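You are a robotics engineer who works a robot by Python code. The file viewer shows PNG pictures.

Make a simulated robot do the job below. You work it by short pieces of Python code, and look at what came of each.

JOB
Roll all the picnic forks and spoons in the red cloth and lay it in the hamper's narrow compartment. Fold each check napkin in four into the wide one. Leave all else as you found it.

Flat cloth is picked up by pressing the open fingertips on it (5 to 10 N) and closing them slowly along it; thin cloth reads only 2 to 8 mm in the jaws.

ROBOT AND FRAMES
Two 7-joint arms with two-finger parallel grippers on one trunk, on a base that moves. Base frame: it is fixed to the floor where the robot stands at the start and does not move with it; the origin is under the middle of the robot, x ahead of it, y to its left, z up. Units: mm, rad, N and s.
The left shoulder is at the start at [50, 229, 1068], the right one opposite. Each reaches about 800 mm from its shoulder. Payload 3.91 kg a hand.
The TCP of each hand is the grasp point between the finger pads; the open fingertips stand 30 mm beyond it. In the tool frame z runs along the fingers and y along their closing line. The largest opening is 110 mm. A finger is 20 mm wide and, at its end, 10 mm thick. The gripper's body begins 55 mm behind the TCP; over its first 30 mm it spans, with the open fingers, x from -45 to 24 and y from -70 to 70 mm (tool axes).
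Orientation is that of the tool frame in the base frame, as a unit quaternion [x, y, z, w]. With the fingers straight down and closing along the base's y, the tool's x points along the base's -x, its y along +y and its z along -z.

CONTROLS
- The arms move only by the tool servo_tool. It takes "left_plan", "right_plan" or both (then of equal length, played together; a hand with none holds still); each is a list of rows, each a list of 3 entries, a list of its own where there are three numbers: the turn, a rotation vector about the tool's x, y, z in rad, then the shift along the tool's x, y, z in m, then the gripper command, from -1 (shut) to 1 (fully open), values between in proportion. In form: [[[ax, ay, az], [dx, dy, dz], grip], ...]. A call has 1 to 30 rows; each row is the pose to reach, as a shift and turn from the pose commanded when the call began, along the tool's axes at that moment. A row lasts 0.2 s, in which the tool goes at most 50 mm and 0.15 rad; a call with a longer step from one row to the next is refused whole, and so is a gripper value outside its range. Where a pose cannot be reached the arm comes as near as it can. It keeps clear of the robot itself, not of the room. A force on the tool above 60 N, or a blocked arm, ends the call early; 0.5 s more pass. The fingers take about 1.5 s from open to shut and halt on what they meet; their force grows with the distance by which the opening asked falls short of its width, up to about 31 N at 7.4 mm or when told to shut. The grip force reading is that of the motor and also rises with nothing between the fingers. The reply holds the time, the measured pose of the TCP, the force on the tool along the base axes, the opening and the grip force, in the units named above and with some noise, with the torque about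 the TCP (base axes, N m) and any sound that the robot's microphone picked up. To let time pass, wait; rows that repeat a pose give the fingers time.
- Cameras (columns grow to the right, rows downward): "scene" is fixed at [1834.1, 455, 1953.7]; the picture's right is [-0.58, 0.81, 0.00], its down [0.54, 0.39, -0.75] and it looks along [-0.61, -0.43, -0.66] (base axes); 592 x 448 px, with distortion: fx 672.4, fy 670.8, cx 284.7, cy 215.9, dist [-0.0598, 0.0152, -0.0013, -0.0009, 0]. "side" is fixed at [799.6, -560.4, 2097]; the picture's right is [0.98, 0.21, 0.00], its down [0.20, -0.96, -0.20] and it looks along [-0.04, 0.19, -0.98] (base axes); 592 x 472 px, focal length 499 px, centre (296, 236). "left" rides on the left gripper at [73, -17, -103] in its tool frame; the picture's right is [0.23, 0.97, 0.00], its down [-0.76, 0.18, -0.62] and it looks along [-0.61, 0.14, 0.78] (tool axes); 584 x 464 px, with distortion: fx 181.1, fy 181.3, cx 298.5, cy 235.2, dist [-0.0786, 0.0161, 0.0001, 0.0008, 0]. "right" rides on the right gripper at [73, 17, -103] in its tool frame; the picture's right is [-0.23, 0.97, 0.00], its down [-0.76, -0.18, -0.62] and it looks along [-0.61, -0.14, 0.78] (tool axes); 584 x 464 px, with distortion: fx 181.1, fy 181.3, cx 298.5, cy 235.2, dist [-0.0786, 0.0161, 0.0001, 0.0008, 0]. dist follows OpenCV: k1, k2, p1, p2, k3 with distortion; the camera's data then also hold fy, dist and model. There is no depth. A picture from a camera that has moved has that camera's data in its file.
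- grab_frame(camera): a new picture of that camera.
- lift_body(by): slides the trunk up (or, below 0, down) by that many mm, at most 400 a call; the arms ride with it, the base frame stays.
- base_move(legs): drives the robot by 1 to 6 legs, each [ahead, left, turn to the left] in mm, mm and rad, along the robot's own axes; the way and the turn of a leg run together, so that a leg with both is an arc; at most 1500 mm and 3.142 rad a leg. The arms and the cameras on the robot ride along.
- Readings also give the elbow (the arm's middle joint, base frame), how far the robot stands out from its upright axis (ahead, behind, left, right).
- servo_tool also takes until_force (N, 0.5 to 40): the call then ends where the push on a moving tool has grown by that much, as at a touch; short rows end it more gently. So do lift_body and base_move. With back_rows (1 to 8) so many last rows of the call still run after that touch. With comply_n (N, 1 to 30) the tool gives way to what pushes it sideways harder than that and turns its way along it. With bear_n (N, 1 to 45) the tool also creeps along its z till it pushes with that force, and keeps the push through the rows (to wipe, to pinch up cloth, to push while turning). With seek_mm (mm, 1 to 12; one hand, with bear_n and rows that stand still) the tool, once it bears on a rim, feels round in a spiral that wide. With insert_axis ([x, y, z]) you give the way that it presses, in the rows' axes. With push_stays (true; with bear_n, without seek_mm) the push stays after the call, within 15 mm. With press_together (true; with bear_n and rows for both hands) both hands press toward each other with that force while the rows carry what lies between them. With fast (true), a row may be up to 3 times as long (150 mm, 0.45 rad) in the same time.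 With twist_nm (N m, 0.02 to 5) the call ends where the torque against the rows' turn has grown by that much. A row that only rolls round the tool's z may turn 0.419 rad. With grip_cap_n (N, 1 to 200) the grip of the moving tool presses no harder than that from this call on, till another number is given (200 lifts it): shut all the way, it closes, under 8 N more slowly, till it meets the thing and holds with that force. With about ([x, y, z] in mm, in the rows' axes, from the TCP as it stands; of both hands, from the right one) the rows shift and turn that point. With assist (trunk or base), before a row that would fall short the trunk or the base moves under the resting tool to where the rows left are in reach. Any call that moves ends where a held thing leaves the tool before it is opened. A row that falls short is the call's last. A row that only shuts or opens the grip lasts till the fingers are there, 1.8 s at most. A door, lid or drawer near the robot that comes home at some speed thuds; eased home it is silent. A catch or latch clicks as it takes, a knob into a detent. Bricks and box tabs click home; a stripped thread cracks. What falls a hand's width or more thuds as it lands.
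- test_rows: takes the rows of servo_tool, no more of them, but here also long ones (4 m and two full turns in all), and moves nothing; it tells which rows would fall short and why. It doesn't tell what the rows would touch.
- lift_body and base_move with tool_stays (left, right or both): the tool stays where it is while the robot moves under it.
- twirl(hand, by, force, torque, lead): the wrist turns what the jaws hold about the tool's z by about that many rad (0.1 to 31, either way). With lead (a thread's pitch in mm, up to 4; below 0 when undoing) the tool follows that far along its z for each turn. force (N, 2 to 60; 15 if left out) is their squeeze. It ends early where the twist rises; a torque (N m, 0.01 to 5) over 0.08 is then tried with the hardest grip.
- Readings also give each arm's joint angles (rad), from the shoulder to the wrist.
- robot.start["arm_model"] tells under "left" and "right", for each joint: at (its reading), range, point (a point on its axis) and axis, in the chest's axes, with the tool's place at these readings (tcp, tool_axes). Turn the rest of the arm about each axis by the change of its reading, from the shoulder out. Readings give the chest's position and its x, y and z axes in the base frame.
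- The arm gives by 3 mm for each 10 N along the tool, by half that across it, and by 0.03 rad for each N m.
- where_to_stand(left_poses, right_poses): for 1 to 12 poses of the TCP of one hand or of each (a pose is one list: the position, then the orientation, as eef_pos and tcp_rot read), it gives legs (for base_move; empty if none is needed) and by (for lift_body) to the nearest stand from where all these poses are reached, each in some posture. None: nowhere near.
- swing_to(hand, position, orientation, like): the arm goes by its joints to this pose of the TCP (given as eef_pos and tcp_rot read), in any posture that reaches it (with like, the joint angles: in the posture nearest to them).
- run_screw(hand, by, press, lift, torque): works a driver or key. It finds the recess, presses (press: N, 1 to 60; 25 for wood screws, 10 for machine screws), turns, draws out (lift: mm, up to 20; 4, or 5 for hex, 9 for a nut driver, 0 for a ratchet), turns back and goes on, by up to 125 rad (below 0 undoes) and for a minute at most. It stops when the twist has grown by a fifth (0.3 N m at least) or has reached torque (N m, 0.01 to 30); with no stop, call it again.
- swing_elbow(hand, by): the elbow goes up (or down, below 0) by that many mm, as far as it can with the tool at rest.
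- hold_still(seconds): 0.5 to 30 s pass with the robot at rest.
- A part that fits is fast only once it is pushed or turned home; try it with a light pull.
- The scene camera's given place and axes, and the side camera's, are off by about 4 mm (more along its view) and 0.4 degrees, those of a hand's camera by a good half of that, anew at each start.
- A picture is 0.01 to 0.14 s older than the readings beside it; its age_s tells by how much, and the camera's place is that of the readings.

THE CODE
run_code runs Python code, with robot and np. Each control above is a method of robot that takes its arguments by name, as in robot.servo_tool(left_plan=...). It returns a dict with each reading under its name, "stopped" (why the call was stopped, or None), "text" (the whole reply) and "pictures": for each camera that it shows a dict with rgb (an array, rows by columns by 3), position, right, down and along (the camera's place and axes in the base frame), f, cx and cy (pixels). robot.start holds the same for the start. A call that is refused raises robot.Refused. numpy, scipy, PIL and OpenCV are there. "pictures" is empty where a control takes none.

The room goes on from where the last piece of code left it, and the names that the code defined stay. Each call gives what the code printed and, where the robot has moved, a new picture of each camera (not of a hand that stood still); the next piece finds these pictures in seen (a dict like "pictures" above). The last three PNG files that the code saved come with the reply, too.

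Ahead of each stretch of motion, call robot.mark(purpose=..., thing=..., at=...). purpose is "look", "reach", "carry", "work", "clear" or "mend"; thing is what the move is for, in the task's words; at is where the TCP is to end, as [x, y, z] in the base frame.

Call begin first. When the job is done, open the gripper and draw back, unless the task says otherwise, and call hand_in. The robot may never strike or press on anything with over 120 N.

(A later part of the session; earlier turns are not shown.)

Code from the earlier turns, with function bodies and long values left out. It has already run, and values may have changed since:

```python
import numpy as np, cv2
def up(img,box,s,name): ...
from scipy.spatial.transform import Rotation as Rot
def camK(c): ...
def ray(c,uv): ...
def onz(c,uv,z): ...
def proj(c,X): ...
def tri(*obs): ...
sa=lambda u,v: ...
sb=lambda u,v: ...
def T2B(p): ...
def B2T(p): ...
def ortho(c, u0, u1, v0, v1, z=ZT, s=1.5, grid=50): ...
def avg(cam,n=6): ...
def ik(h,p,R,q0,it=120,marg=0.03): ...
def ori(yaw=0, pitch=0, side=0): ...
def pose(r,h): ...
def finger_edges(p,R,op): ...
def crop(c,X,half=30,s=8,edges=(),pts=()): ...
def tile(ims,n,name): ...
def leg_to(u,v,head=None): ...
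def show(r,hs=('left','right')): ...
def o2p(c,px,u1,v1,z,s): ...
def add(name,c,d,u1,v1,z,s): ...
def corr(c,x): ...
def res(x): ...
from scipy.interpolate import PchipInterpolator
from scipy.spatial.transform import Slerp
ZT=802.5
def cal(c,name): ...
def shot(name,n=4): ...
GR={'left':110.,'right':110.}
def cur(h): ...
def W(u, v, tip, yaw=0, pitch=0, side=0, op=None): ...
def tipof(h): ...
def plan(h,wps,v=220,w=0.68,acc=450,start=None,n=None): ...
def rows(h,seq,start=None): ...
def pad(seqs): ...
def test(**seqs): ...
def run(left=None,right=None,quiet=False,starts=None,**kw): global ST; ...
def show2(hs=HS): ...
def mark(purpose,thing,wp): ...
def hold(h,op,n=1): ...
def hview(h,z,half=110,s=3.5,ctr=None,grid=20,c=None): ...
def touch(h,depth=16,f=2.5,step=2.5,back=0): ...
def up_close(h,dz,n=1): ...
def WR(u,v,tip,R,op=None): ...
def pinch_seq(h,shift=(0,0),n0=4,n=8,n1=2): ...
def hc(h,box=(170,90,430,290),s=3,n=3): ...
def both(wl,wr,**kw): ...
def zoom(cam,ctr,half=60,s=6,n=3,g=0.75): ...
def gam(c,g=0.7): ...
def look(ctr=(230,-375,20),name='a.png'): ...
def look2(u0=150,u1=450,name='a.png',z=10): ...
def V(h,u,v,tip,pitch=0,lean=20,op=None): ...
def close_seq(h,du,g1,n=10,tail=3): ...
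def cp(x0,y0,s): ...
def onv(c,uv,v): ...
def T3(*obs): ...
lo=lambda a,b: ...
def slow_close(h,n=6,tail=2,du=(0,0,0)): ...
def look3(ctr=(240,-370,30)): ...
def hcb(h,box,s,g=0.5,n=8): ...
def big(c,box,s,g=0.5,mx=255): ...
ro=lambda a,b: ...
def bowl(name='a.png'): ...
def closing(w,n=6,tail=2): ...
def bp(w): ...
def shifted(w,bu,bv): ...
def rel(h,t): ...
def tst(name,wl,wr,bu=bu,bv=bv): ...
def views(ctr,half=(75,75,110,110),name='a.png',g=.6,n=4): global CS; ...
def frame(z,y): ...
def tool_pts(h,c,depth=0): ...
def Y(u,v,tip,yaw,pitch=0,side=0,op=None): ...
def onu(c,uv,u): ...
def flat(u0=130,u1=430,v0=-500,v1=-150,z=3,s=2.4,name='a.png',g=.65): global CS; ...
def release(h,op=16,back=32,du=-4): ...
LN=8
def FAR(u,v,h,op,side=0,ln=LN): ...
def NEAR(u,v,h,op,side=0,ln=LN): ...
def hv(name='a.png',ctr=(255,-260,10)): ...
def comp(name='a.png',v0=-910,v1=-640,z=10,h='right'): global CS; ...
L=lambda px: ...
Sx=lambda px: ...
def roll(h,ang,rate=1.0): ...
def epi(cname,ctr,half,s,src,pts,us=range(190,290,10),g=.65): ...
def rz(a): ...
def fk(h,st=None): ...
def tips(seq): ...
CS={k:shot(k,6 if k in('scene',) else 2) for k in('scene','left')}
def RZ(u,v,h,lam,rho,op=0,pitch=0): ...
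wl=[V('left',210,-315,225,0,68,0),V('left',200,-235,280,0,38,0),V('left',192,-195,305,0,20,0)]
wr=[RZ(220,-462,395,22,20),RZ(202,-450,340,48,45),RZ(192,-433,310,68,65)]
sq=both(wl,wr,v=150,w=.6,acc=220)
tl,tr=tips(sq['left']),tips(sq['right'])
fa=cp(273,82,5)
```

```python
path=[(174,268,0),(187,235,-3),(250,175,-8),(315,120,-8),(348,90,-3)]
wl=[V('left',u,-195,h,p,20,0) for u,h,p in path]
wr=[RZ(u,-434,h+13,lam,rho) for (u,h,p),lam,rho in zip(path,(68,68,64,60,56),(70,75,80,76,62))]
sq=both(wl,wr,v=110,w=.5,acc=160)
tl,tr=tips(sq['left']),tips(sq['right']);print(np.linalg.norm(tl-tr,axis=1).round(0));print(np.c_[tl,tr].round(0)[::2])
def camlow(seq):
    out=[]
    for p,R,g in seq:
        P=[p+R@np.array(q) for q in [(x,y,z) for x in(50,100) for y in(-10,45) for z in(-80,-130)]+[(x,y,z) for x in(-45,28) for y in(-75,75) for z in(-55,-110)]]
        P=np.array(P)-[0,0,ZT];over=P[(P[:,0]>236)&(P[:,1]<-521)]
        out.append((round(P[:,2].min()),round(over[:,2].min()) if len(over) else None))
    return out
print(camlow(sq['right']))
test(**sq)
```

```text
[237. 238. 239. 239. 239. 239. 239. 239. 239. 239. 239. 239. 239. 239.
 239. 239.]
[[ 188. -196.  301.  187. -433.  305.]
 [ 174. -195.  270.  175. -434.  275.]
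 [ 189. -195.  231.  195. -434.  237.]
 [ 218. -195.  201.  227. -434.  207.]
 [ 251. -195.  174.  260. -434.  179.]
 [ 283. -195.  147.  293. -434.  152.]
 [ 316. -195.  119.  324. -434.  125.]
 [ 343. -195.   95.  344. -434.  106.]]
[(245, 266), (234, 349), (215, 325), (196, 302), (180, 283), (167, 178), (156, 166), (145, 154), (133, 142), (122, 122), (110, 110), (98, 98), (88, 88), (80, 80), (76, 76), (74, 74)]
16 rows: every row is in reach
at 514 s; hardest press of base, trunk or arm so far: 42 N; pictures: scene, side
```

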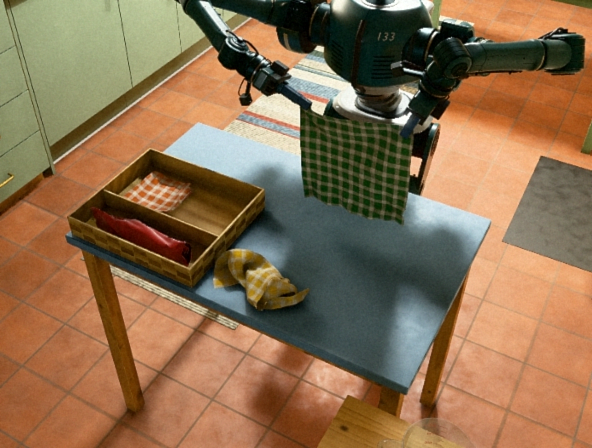

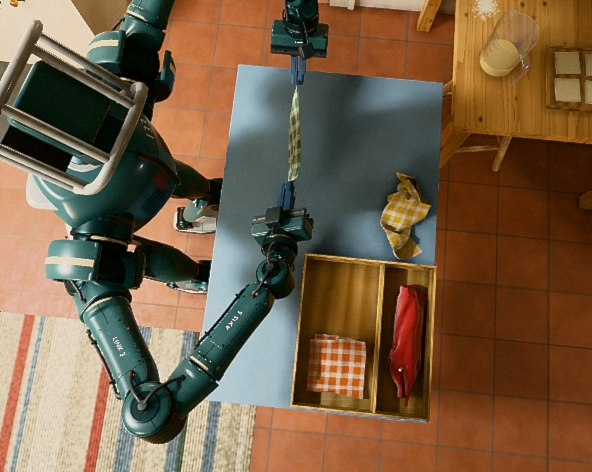

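```python
def sync(wl,wr,v=150,w=.6,acc=250,starts=None):
    D={}
    for h,wps in(('left',wl),('right',wr)):
        p0,R0=cur(h) if not starts else starts[h][:2];g0=GR[h] if not starts else starts[h][2]
        Ps=[p0+30*R0[:,2]];Rs=[R0];Gs=[g0]
        for p,R,g in wps:Ps.append(p+30*R[:,2]);Rs.append(R);Gs.append(Gs[-1] if g is None else g)
        Ps=np.array(Ps);RR=Rot.from_matrix(np.array(Rs))
        D[h]=(Ps,RR,Gs,np.maximum(np.maximum(np.linalg.norm(np.diff(Ps,axis=0),axis=1),(RR[1:]*RR[:-1].inv()).magnitude()*v/w),0.5))
    s=np.r_[0,np.cumsum(np.maximum(D['left'][3],D['right'][3]))];ss=np.linspace(0,s[-1],600);dl=1e-4;F={}
    for h,(Ps,RR,Gs,_) in D.items():
        fp=PchipInterpolator(s,Ps);fr=Slerp(s,RR);F[h]=(fp,fr,Gs);rr=fr(ss);tc=fp(ss)-30*rr.as_matrix()[:,:,2]
        dl=np.maximum(dl,np.maximum(np.linalg.norm(np.diff(tc,axis=0),axis=1),(rr[1:]*rr[:-1].inv()).magnitude()*v/w))
    L=np.r_[0,np.cumsum(dl)];mid=(L[1:]+L[:-1])/2
    vel=np.minimum(v,np.sqrt(2*acc*np.minimum(mid,L[-1]-mid))+8);t=np.r_[0,np.cumsum(dl/vel)]
    N=max(1,int(np.ceil(t[-1]/0.2)));sk=np.clip(np.interp(np.linspace(0,t[-1],N+1)[1:],t,ss),0,s[-1])
    return {h:[(fp(x)-30*fr(x).as_matrix()[:,2],fr(x).as_matrix(),float(np.interp(x,s,Gs))) for x in sk] for h,(fp,fr,Gs) in F.items()}
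wr=[RZ(u,-434,h+13,lam,rho) for (u,h,p),lam,rho in zip(path,(68,68,64,57,52),(70,75,78,68,52))]
sq=sync(wl,wr,v=105,w=.5,acc=150)
tl,tr=tips(sq['left']),tips(sq['right']);print(np.c_[tl,tr].round(0)[::2]);print(camlow(sq['right'])[-5:])
mark('work','green check napkin',wl[-1])
run(**sq);print(fk('right').round(0)[3:6],fk('left').round(0)[3:6])
flat(110,410,-490,-140)
```

```text
[[ 188. -196.  301.  188. -433.  307.]
 [ 174. -195.  273.  174. -434.  285.]
 [ 186. -195.  236.  186. -434.  249.]
 [ 212. -195.  207.  212. -434.  220.]
 [ 242. -195.  182.  242. -434.  195.]
 [ 272. -195.  156.  272. -434.  169.]
 [ 302. -195.  131.  302. -434.  144.]
 [ 329. -195.  108.  329. -434.  121.]
 [ 345. -195.   93.  345. -434.  106.]]
[(100, 100), (94, 94), (90, 90), (88, 88), (87, 87)]
t 518.4 stopped: None ["left joints allow a turn about the tool's z of: [1.745, -4.363]", "right joints allow a turn about the tool's z of: [2.269, -4.363]", 'hardest press of base, trunk or arm so far: 42 N', 'stops so far: 1']
  left tip [ 348.1 -195.6   90. ] z [-0.06 -0.34 -0.94] y [-1.    0.01  0.06] F [-0.2 -0.6  0.9] op 1.8 gf 31.2 q [ 1.81  0.66 -2.13  1.18 -0.86  1.2  -1.28]
  right tip [ 348.2 -435.7  102.7] z [-0.    0.79 -0.62] y [-0.79 -0.38 -0.48] F [ 0.2 -1.3 -0.1] op 1.8 gf 30.8 q [ 1.7   0.44 -2.11  1.24 -0.26  0.78  0.99]
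[[ 125. -775.  353.]
 [ 206. -730.  320.]
 [ 348. -609.  239.]] [[  88.  -22.  378.]
 [ 182.  -42.  356.]
 [ 360. -120.  296.]]
at 519 s; hardest press of base, trunk or arm so far: 42 N; pictures: scene, right, left, side, a.png
```

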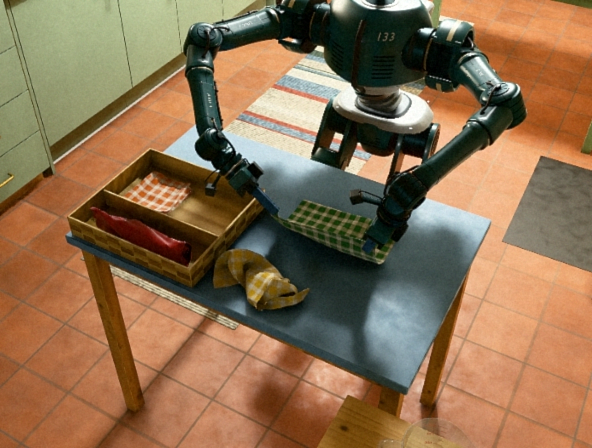

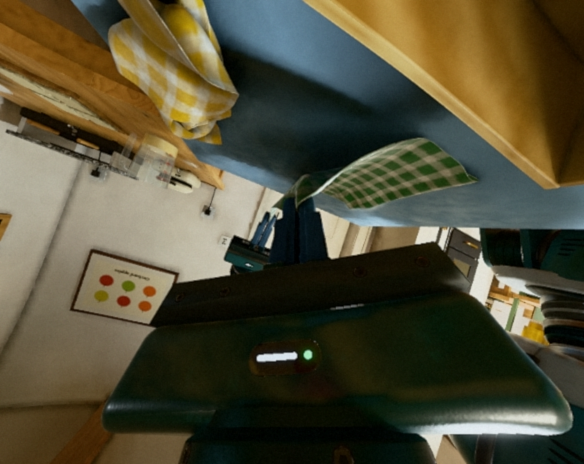

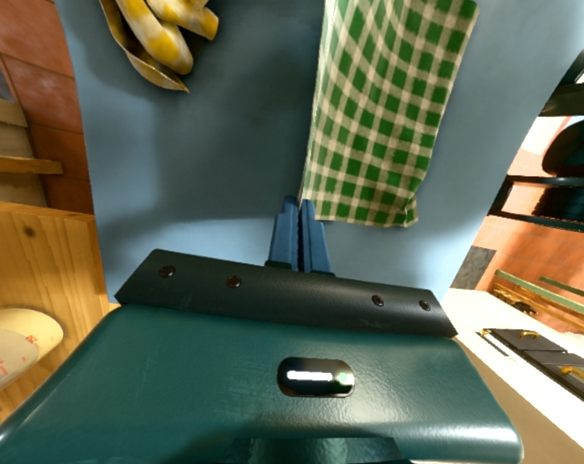

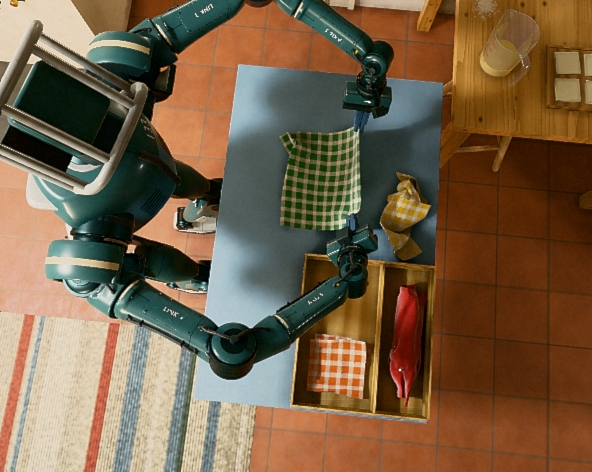

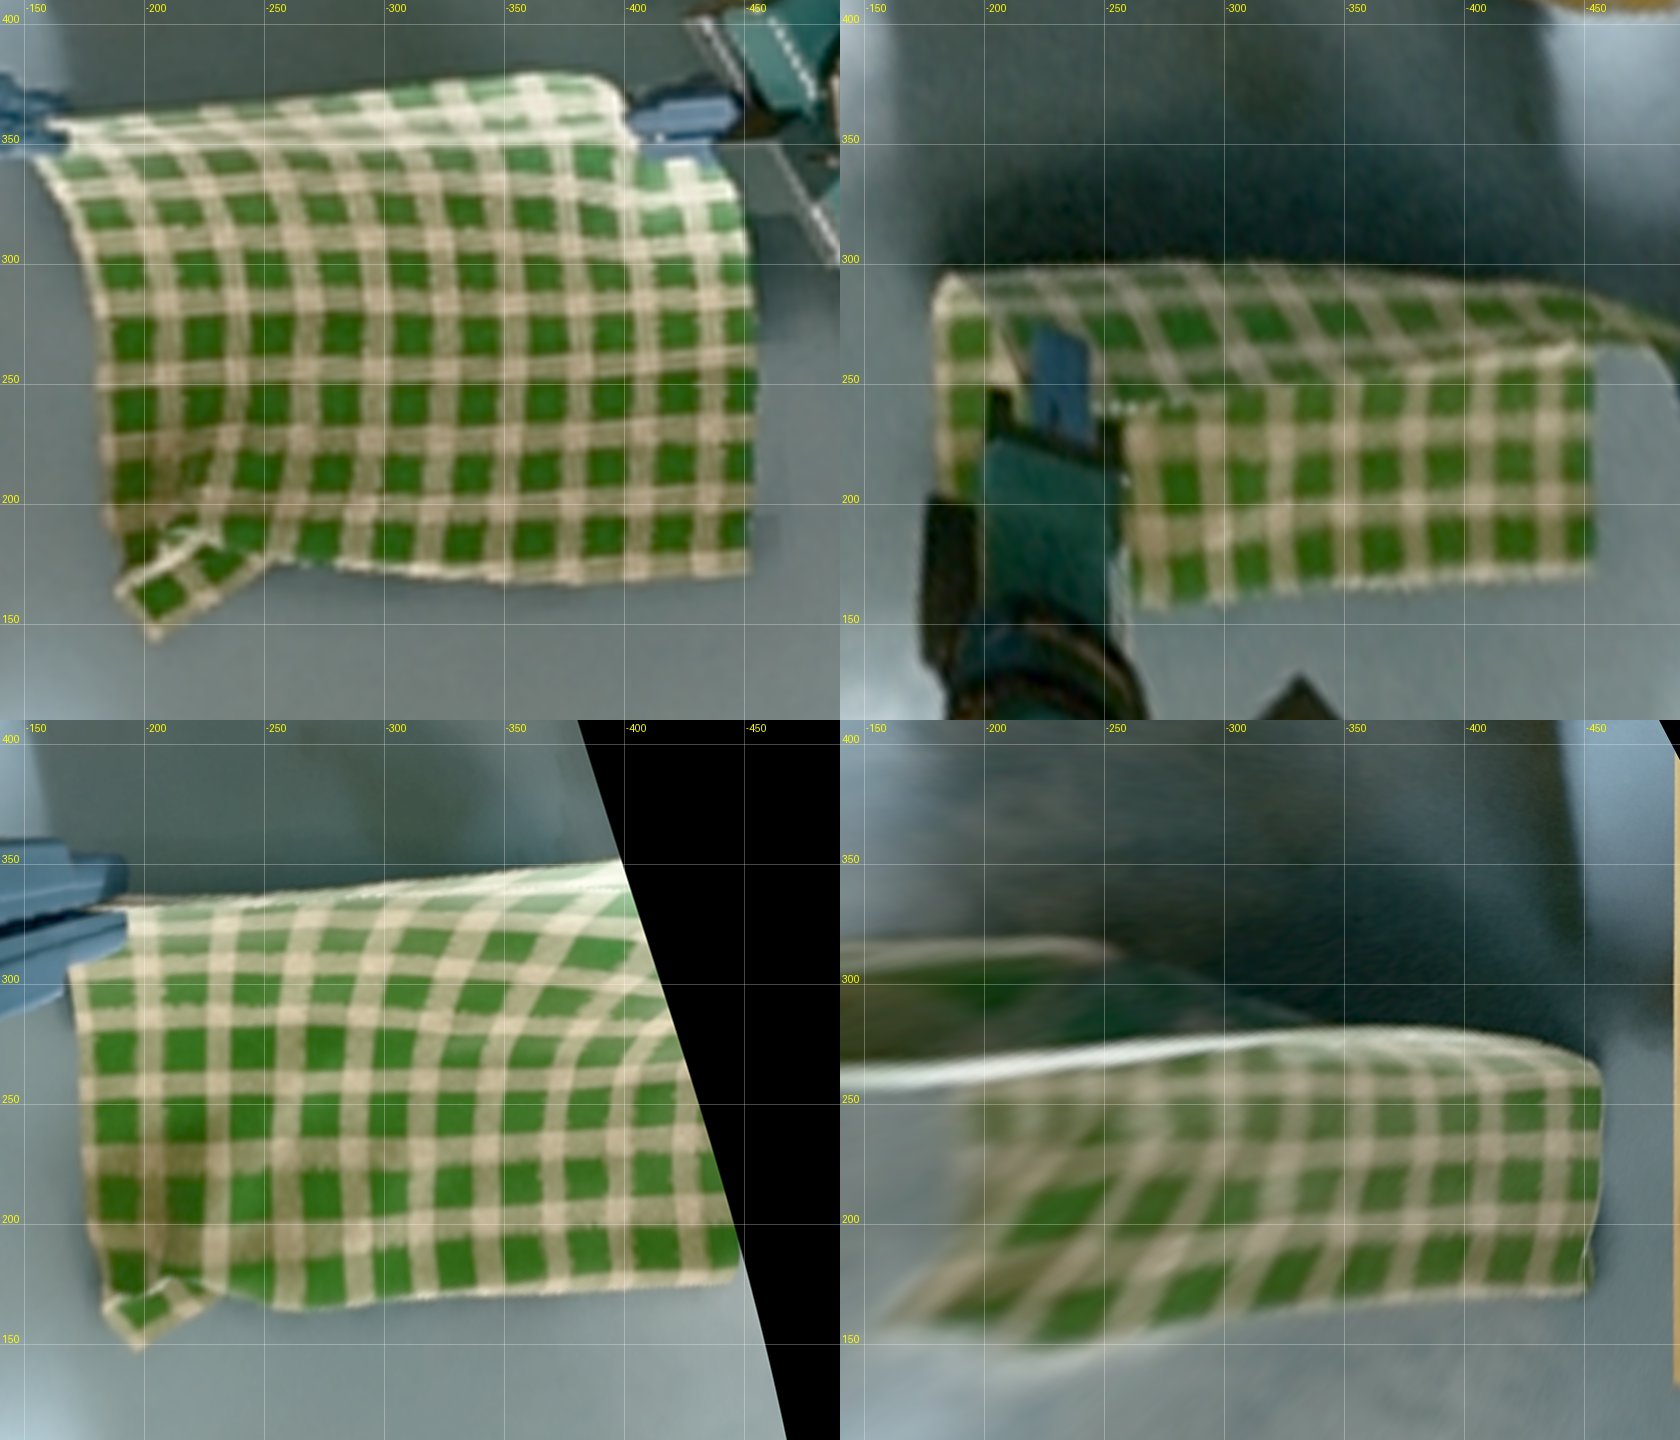

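```python
X=T2B([175,-215,ZT+10])
tile([crop(gam(CS['side'],.7),X,25,15),crop(gam(CS['left'],.7),X,37,10),crop(gam(CS['right'],.6),X,37,10),crop(gam(CS['scene'],.6),X,25,15)],2,'a.png')
```

```text
at 519 s; hardest press of base, trunk or arm so far: 42 N; pictures: a.png
```

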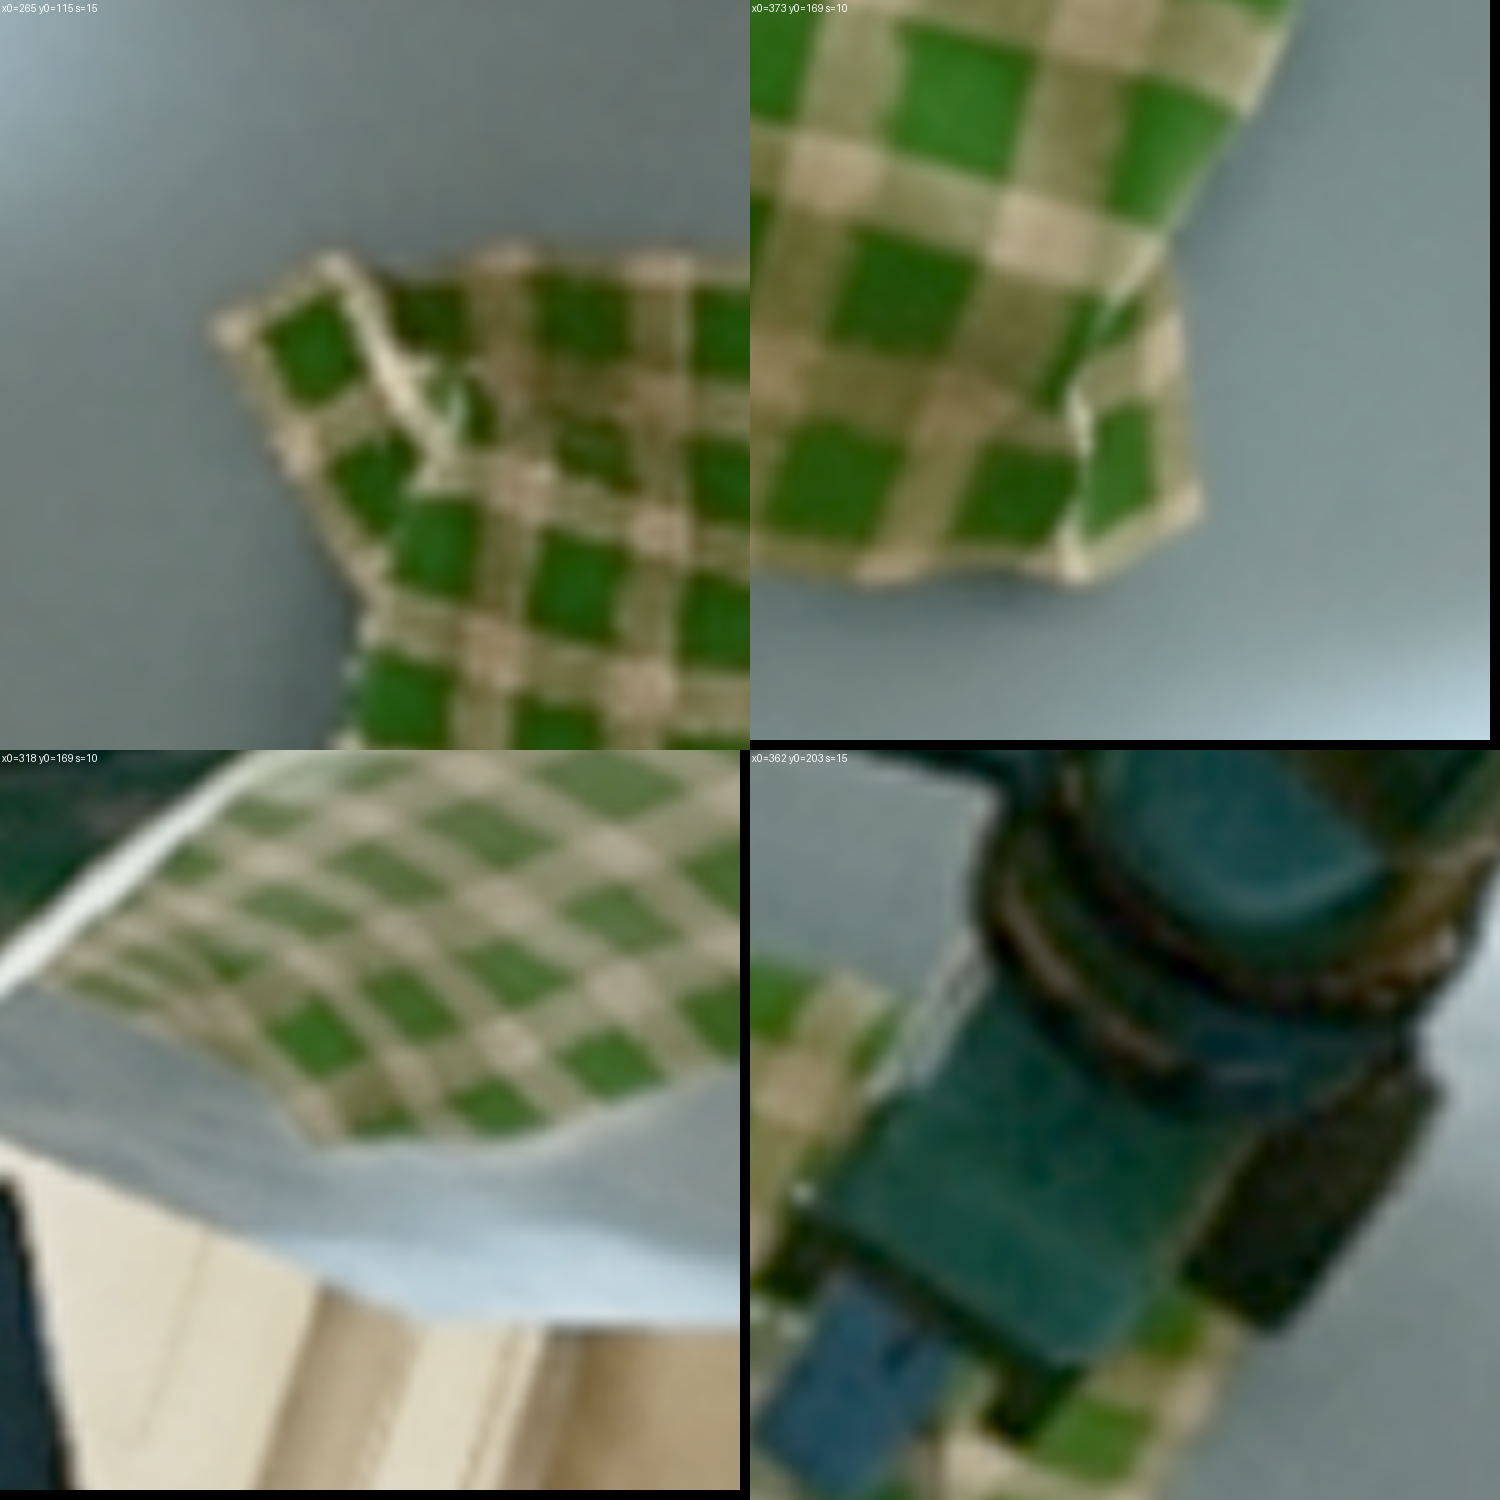

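```python
wl=[V('left',309,-193,104,6,20,0),V('left',259,-190,92,16,20,0),V('left',219,-187,58,25,20,0),V('left',186,-186,18,30,20,0)]
wr=[RZ(307,-433,114,51,40),RZ(256,-430,99,48,27),RZ(216,-427,62,45,16),RZ(182,-426,16,44,8)]
sq=sync(wl,wr,v=100,w=.5,acc=150)
print(camlow(sq['right']));print(camlow(sq['left'])[-3:]);test(**sq)
```

```text
[(91, 91), (97, 97), (105, 105), (108, 108), (104, 104), (98, 98), (90, 90), (79, 99), (67, 91), (53, 80), (39, 68), (28, 59), (23, 55)]
[(54, None), (42, None), (36, None)]
13 rows: every row is in reach
at 519 s; hardest press of base, trunk or arm so far: 42 N; pictures: scene, side
```

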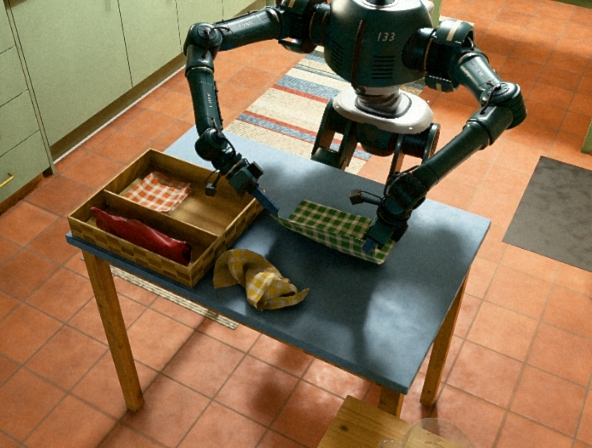

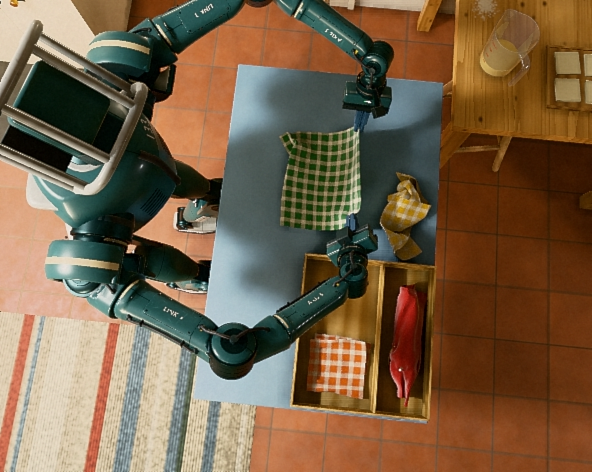

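```python
wr=[RZ(307,-433,114,49,36),RZ(256,-430,99,45,20),RZ(216,-427,62,40,7),RZ(182,-426,16,37,0)]
sq=sync(wl,wr,v=100,w=.5,acc=150)
print(camlow(sq['right']));test(**sq)
mark('work','green check napkin',wl[-1])
run(**sq);print(fk('right').round(0)[3:6],fk('left').round(0)[3:6])
flat(110,410,-490,-140)
```

```text
[(91, 91), (98, 98), (107, 107), (112, 112), (111, 111), (107, 107), (103, 103), (96, 96), (87, 87), (77, 110), (65, 100), (53, 89), (43, 81), (39, 77)]
14 rows: every row is in reach
t 521.9 stopped: None ["left joints allow a turn about the tool's z of: [2.618, -3.491]", "right joints allow a turn about the tool's z of: [3.142, -4.189]", 'hardest press of base, trunk or arm so far: 42 N', 'stops so far: 1']
  left tip [ 185.6 -186.8   17.5] z [ 0.48 -0.34 -0.81] y [-0.86 -0.01 -0.5 ] F [ 0.  -0.5  0.9] op 1.8 gf 31.0 q [ 1.63  1.39 -2.17  2.28 -2.29  0.6  -0.46]
  right tip [ 181.3 -425.3   15.3] z [ 0.   0.6 -0.8] y [ 0.01 -0.8  -0.6 ] F [ 0.  -0.7  0. ] op 1.8 gf 30.3 q [ 1.9   0.37 -2.46  1.92 -0.77  0.17  0.7 ]
[[ 121. -759.  406.]
 [ 154. -696.  338.]
 [ 180. -558.  191.]] [[ -89.  103.  320.]
 [ -25.   43.  276.]
 [  81. -111.  195.]]
at 522 s; hardest press of base, trunk or arm so far: 42 N; pictures: scene, right, left, side, a.png
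```

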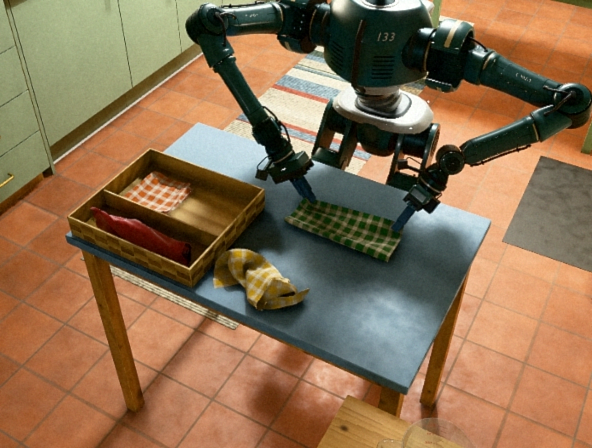

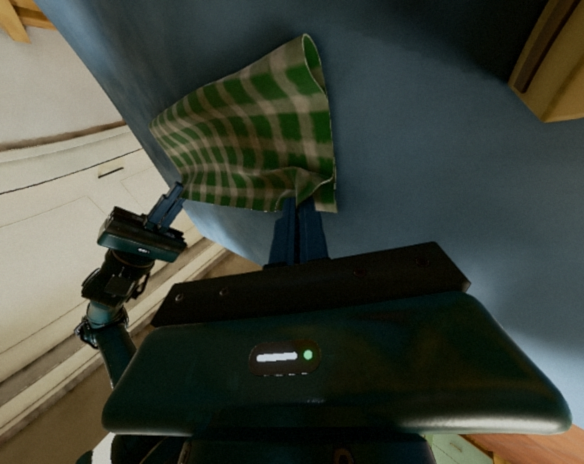

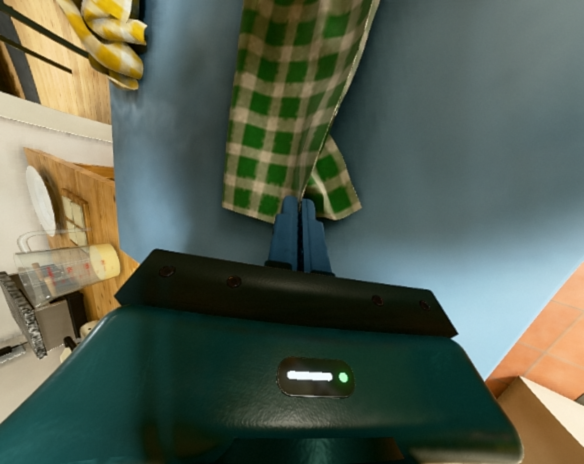

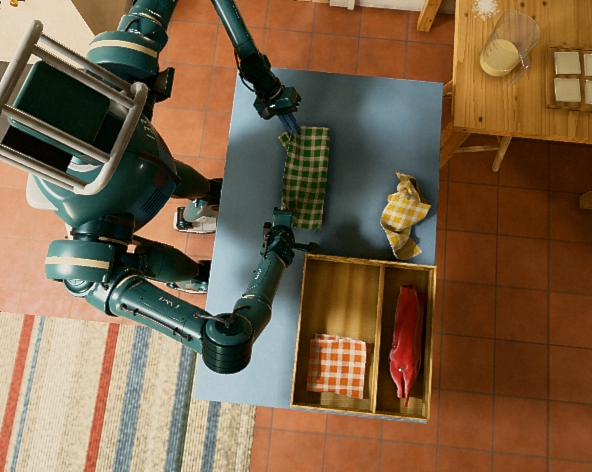

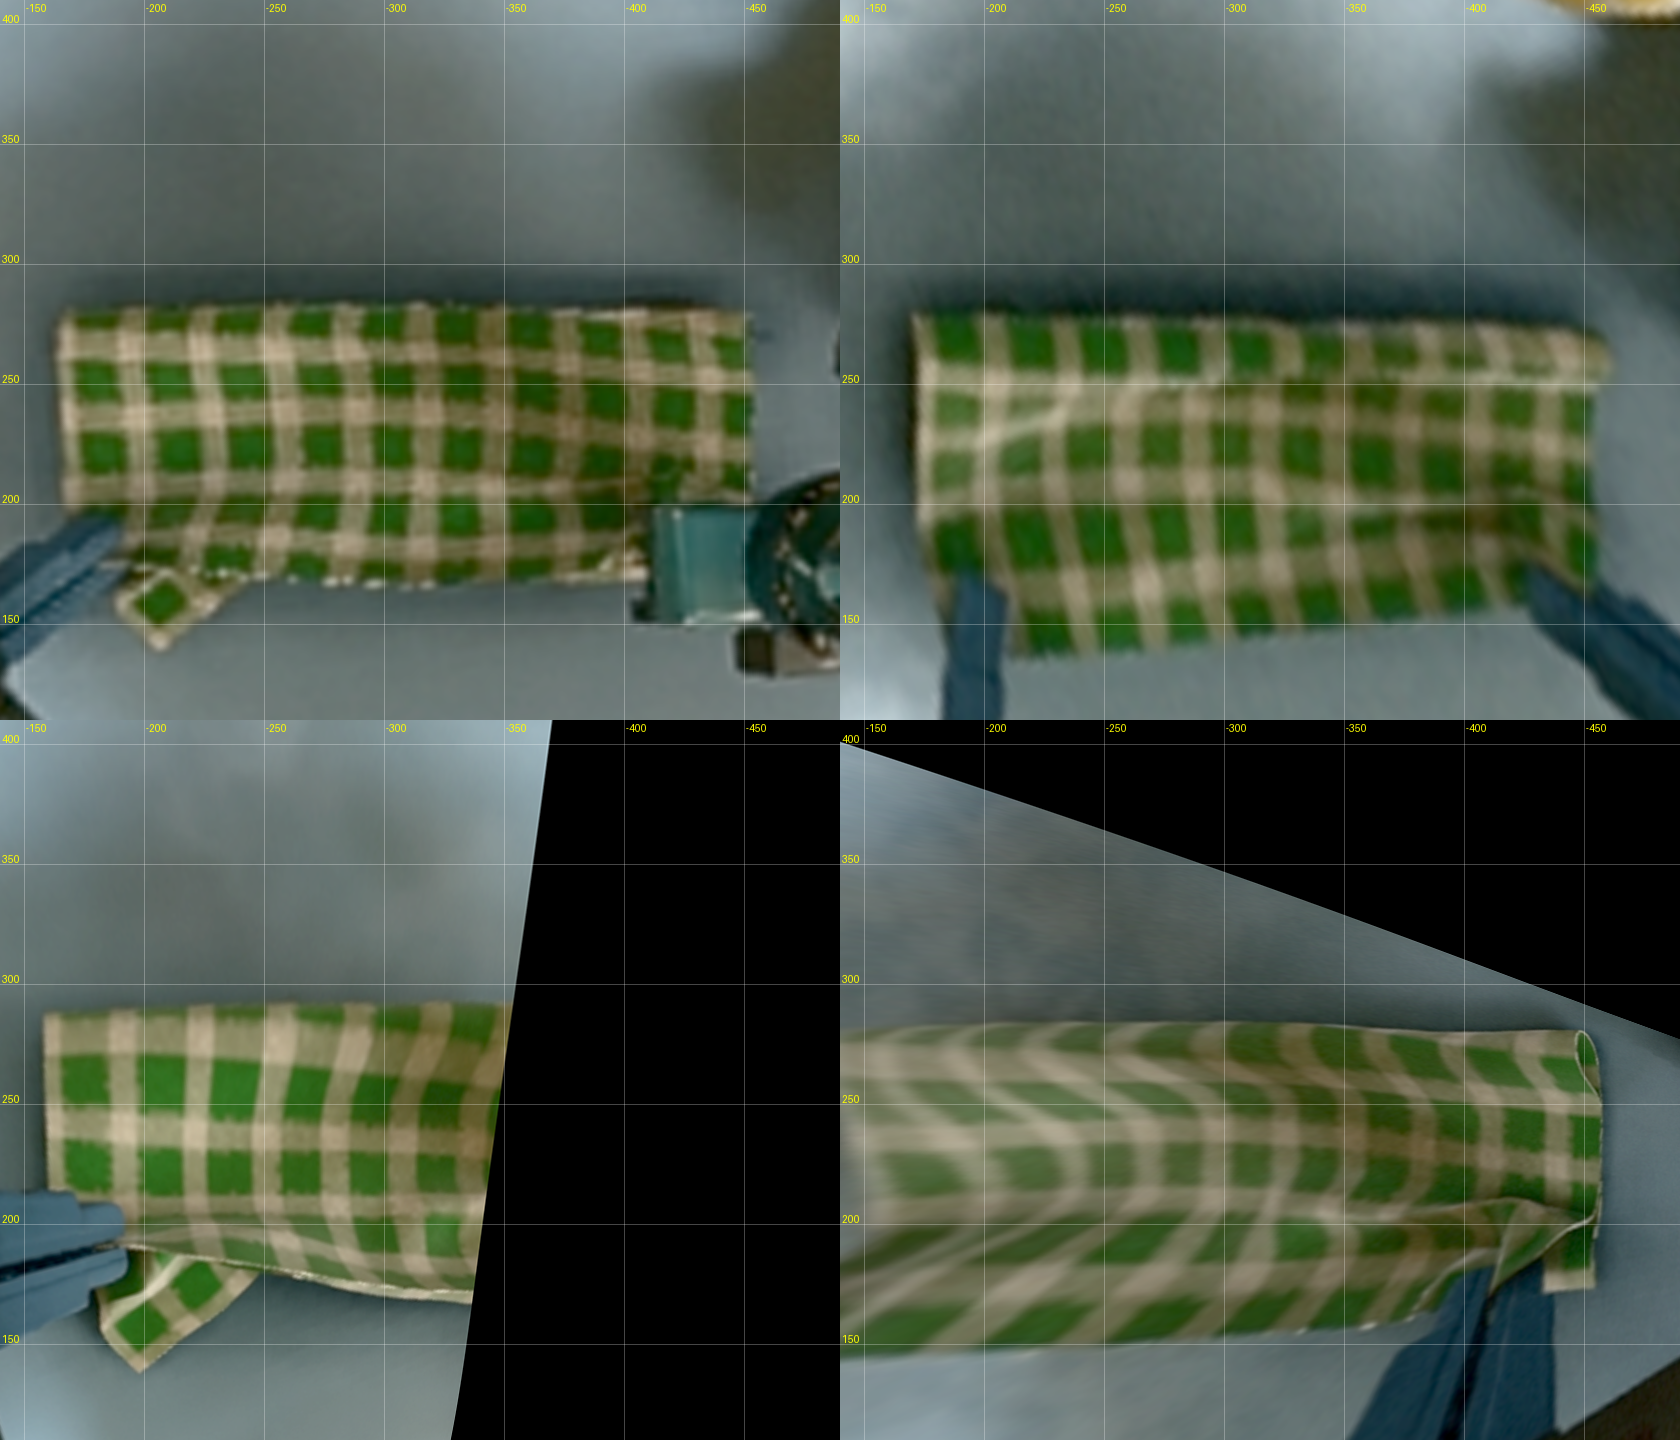

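```python
wl=[V('left',184,-175,17,32,20,0)]
wr=[RZ(180,-412,14,40,0)]
sq=sync(wl,wr,v=50,w=.5,acc=120)
mark('work','green check napkin',wl[-1])
run(**sq)
flat(110,410,-490,-140)
```

```text
t 523.1 stopped: None ["left joints allow a turn about the tool's z of: [2.618, -3.491]", "right joints allow a turn about the tool's z of: [3.491, -4.014]", 'hardest press of base, trunk or arm so far: 42 N', 'stops so far: 1']
  left tip [ 184.7 -175.3   16.8] z [ 0.5  -0.34 -0.8 ] y [-0.85  0.   -0.53] F [-0.1 -0.3  0.9] op 1.8 gf 30.6 q [ 1.62  1.44 -2.17  2.29 -2.33  0.57 -0.48]
  right tip [ 179.8 -412.1   14.7] z [-0.    0.65 -0.76] y [-0.   -0.76 -0.65] F [ 0.2 -0.9 -0.2] op 1.8 gf 30.8 q [ 1.83  0.4  -2.4   1.91 -0.77  0.16  0.67]
at 523 s; hardest press of base, trunk or arm so far: 42 N; pictures: scene, right, left, side, a.png
```

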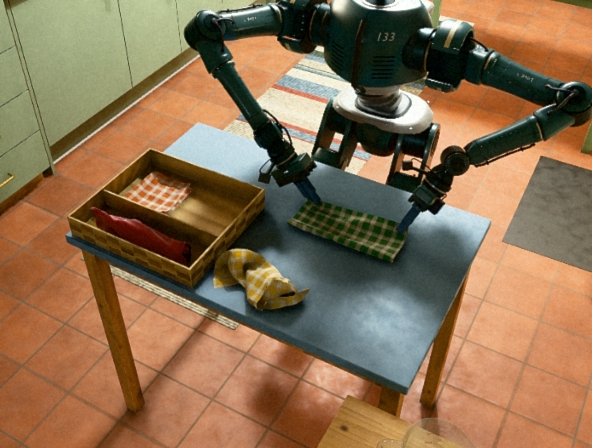

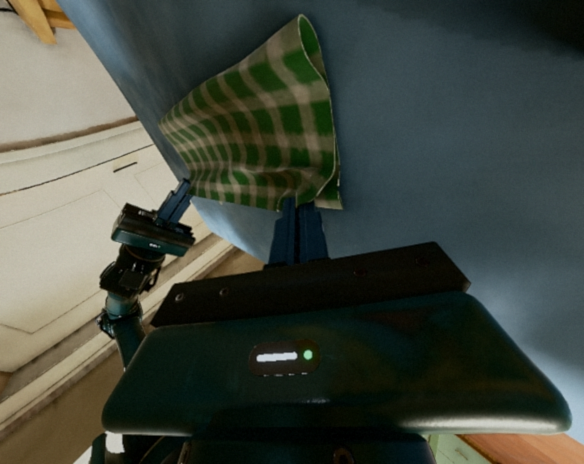

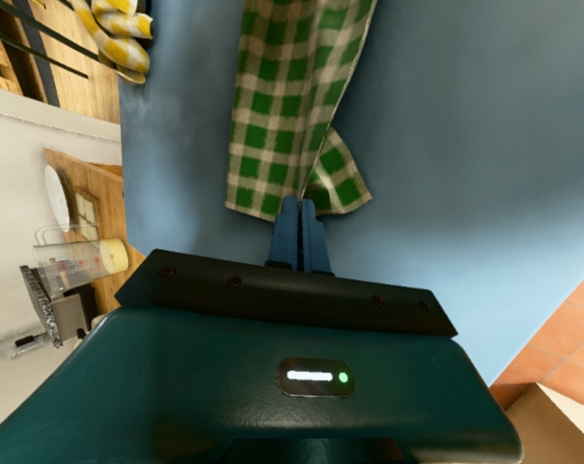

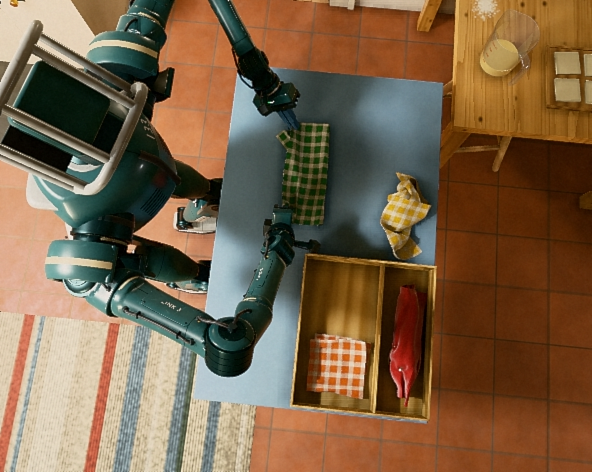

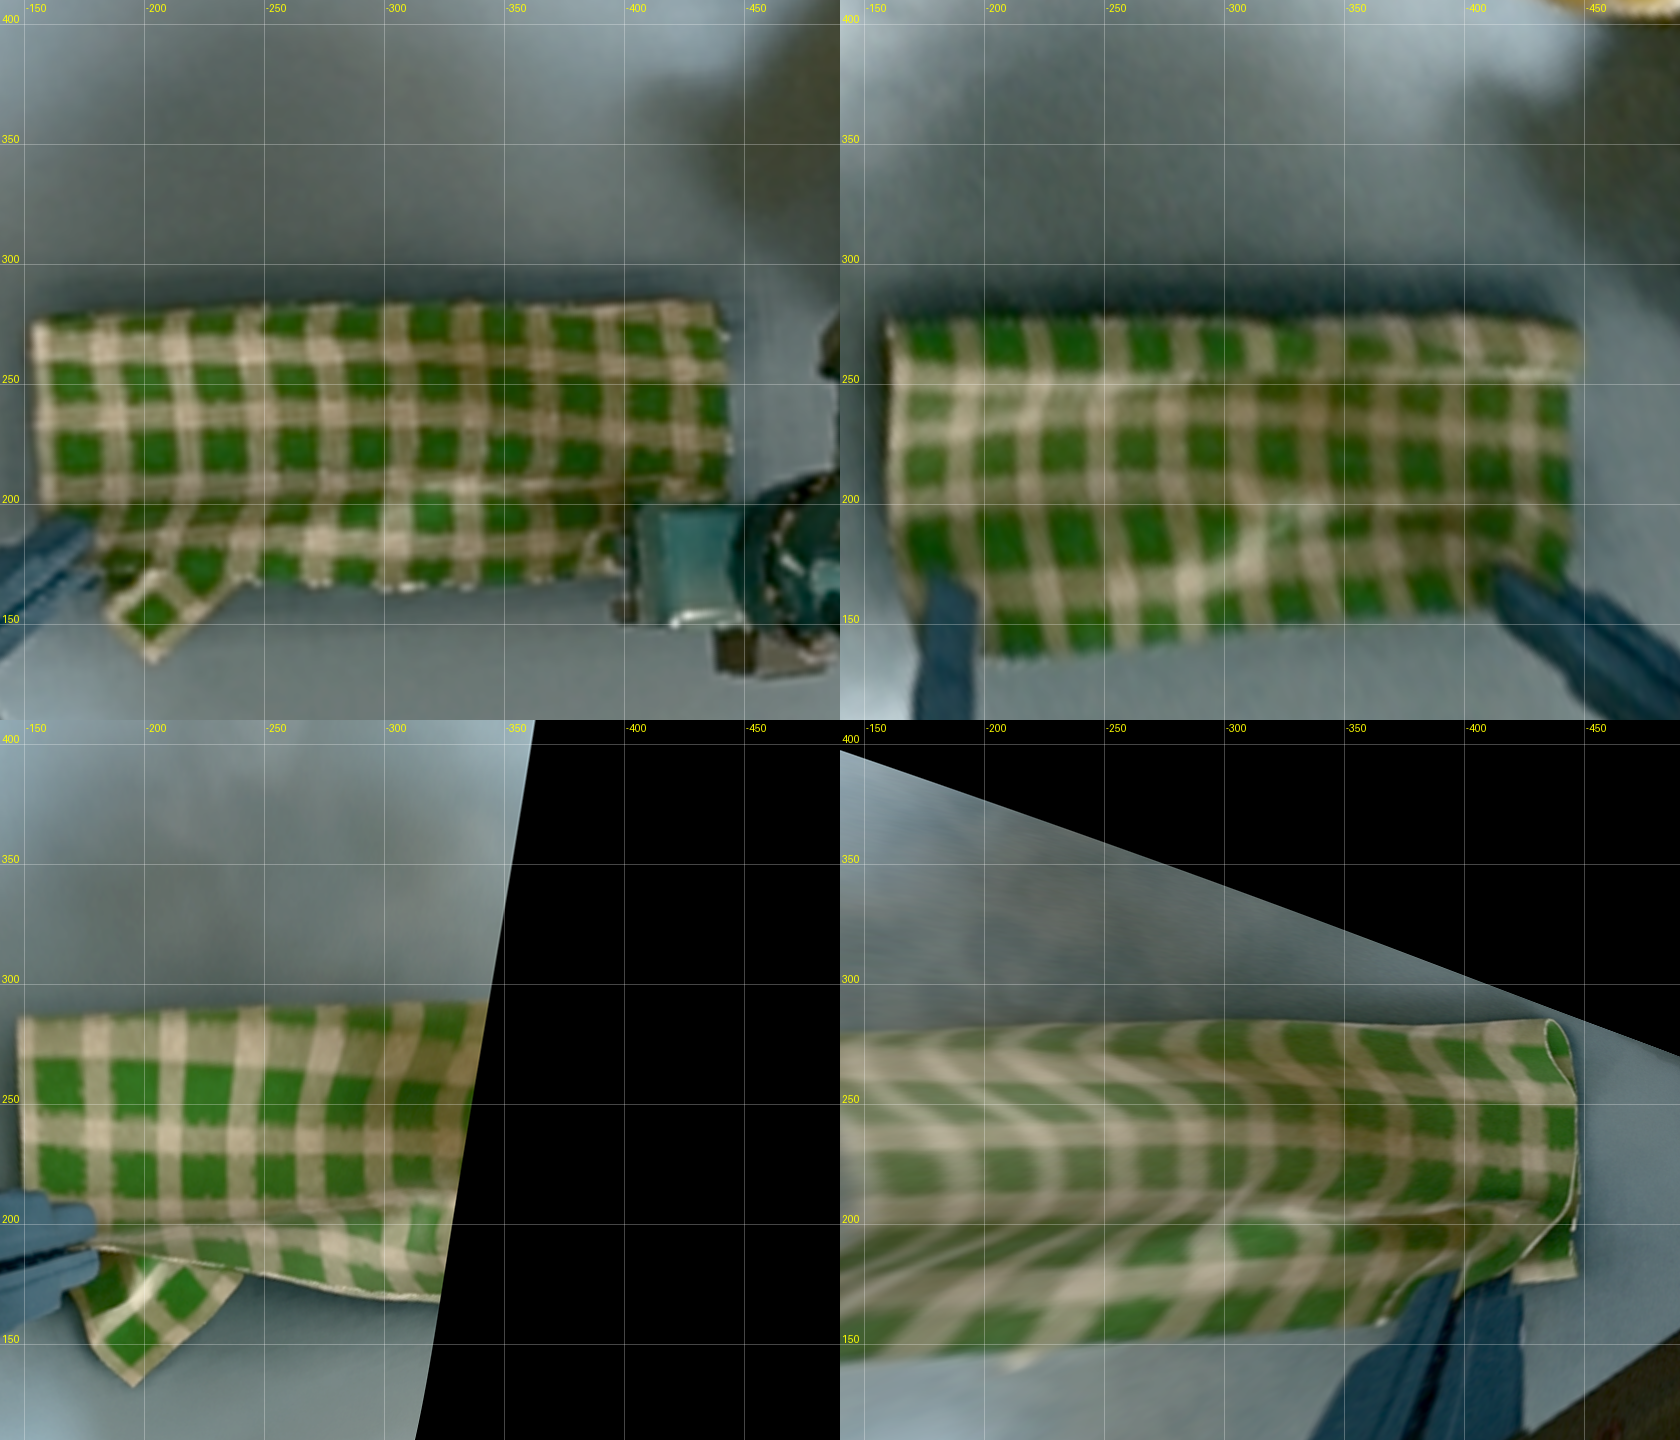

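```python
print(LN)
aL,eL=release('left',op=16,back=34,du=-4)
aR,eR=release('right',op=16,back=34,du=-2)
wl=[eL,W(215,-215,95,115,10,-12,30),FAR(285,-350,95,38,0,3)]
wr=[eR,W(175,-455,85,-150,0,22,30),W(175,-450,100,-75,6,8,36),NEAR(180,-440,95,38,0,LN)]
sq=sync(wl,wr,v=190,w=.7,acc=350,starts={'left':aL[-1],'right':aR[-1]})
sq={'left':aL+sq['left'],'right':aR+sq['right']}
tl,tr=tips(sq['left']),tips(sq['right']);print(np.c_[tl,tr].round(0)[::2]);print(camlow(sq['right']))
test(**sq)
```

```text
8
Traceback (most recent call last):
  File "code178", line 6, in <module>
    sq=sync(wl,wr,v=190,w=.7,acc=350,starts={'left':aL[-1],'right':aR[-1]})
  File "code173", line 9, in sync
    s=np.r_[0,np.cumsum(np.maximum(D['left'][3],D['right'][3]))];ss=np.linspace(0,s[-1],600);dl=1e-4;F={}
                        ~~~~~~~~~~^^^^^^^^^^^^^^^^^^^^^^^^^^^^
ValueError: operands could not be broadcast together with shapes (3,) (4,)
at 523 s; hardest press of base, trunk or arm so far: 42 N; pictures: none, as the robot has not moved
```

```python
wl=[eL,W(195,-185,75,100,18,-16,24),W(235,-250,105,135,6,-8,32),FAR(285,-370,95,38,0,8)]
wr=[eR,W(175,-452,80,-160,0,26,24),W(172,-455,100,-85,4,12,32),NEAR(175,-445,95,38,0,8)]
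sq=sync(wl,wr,v=190,w=.7,acc=350,starts={'left':aL[-1],'right':aR[-1]})
sq={'left':aL+sq['left'],'right':aR+sq['right']}
tl,tr=tips(sq['left']),tips(sq['right']);print(np.c_[tl,tr].round(0)[::2]);print(camlow(sq['right']))
test(**sq)
ex=dict(left=[FAR(268,-425,5,38,0,8),FAR(268,-320,86,0,0,8),FAR(268,-205,16,0,0,8)],right=[NEAR(190,-432,5,38,0,8),NEAR(190,-327,86,0,0,8),NEAR(190,-212,16,0,0,8)])
s2=sync(ex['left'],ex['right'],starts={h:sq[h][-1] for h in sq})
test(left=sq['left']+s2['left'],right=sq['right']+s2['right'])
```

```text
[[ 183. -175.   17.  179. -412.   15.]
 [ 172. -170.   29.  178. -422.   26.]
 [ 172. -169.   60.  177. -444.   61.]
 [ 195. -185.   75.  175. -452.   80.]
 [ 206. -198.   85.  174. -453.   87.]
 [ 214. -210.   93.  173. -454.   93.]
 [ 221. -223.  100.  173. -455.   97.]
 [ 228. -236.  104.  172. -455.   99.]
 [ 236. -251.  105.  172. -455.  100.]
 [ 244. -269.  105.  172. -455.  100.]
 [ 253. -288.  104.  172. -453.  100.]
 [ 262. -310.  103.  173. -452.   99.]
 [ 271. -333.  101.  174. -449.   98.]
 [ 280. -357.   98.  174. -447.   96.]
 [ 285. -370.   95.  175. -445.   95.]]
[(31, 107), (34, 110), (42, 81), (62, 102), (85, 132), (104, 151), (119, 168), (125, 222), (132, 147), (138, 207), (145, 215), (151, None), (158, None), (164, None), (170, 170), (169, 230), (168, None), (168, None), (169, None), (171, None), (172, None), (174, None), (176, None), (175, None), (175, None), (175, None), (175, None), (175, None), (175, None)]
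29 rows: every row is in reach
44 rows: right hand would fall short: row 22 (row 22: joint 2 at its end (1 is at the shoulder); short by 14.0 mm and 0.0 rad; no clear posture reaches the last pose from here; it does with the base 71.0 mm ahead and 71.0 to the left; it does with the tool turned by [0.157, 0.209, 0.017] rad about the base axes; with assist the robot looks for a place from which the rows are in reach)
at 523 s; hardest press of base, trunk or arm so far: 42 N; pictures: scene, side
```

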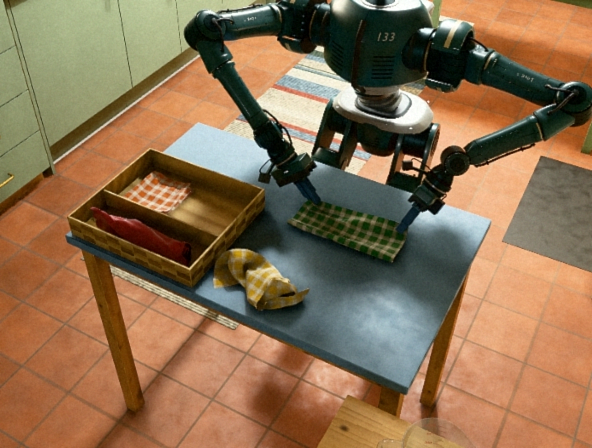

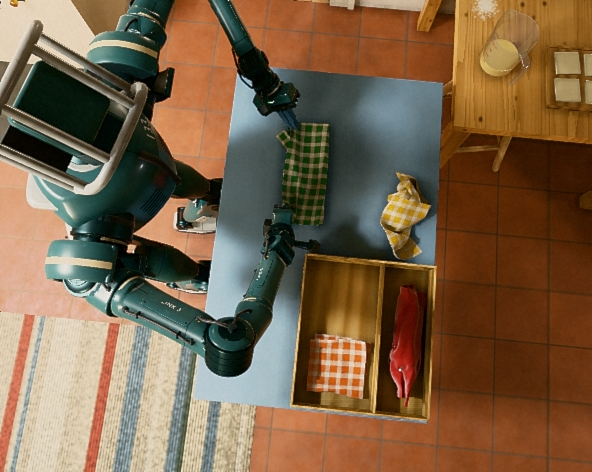

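```python
mark('clear','green check napkin',eR)
k=6
run(left=sq['left'][:k+0]+sq['left'][k:],right=sq['right']);print(fk('right').round(0)[3:6],fk('left').round(0)[3:6])
flat(110,410,-490,-140)
```

```text
t 529.5 stopped: None ["left joints allow a turn about the tool's z of: [4.014, -2.269]", "right joints allow a turn about the tool's z of: [5.061, -1.396]", 'hardest press of base, trunk or arm so far: 42 N', 'stops so far: 1']
  left tip [ 284.4 -369.3   95.1] z [-0.14  0.   -0.99] y [-0.01 -1.    0.  ] F [-0.2 -0.6  0.5] op 36.9 gf 0.1 q [ 1.74  0.27 -1.88  1.31 -1.22  1.44  0.96]
  right tip [ 174.7 -444.3   94.4] z [ 0.14 -0.   -0.99] y [ 0.  1. -0.] F [ 0.3 -0.2 -0.7] op 36.1 gf 0.0 q [ 2.06  0.2  -2.11  1.96 -1.39  1.02 -1.53]
[[ 114. -702.  463.]
 [ 137. -617.  419.]
 [ 144. -444.  312.]] [[ 139. -134.  372.]
 [ 207. -203.  356.]
 [ 316. -370.  312.]]
at 529 s; hardest press of base, trunk or arm so far: 42 N; pictures: scene, right, left, side, a.png
```

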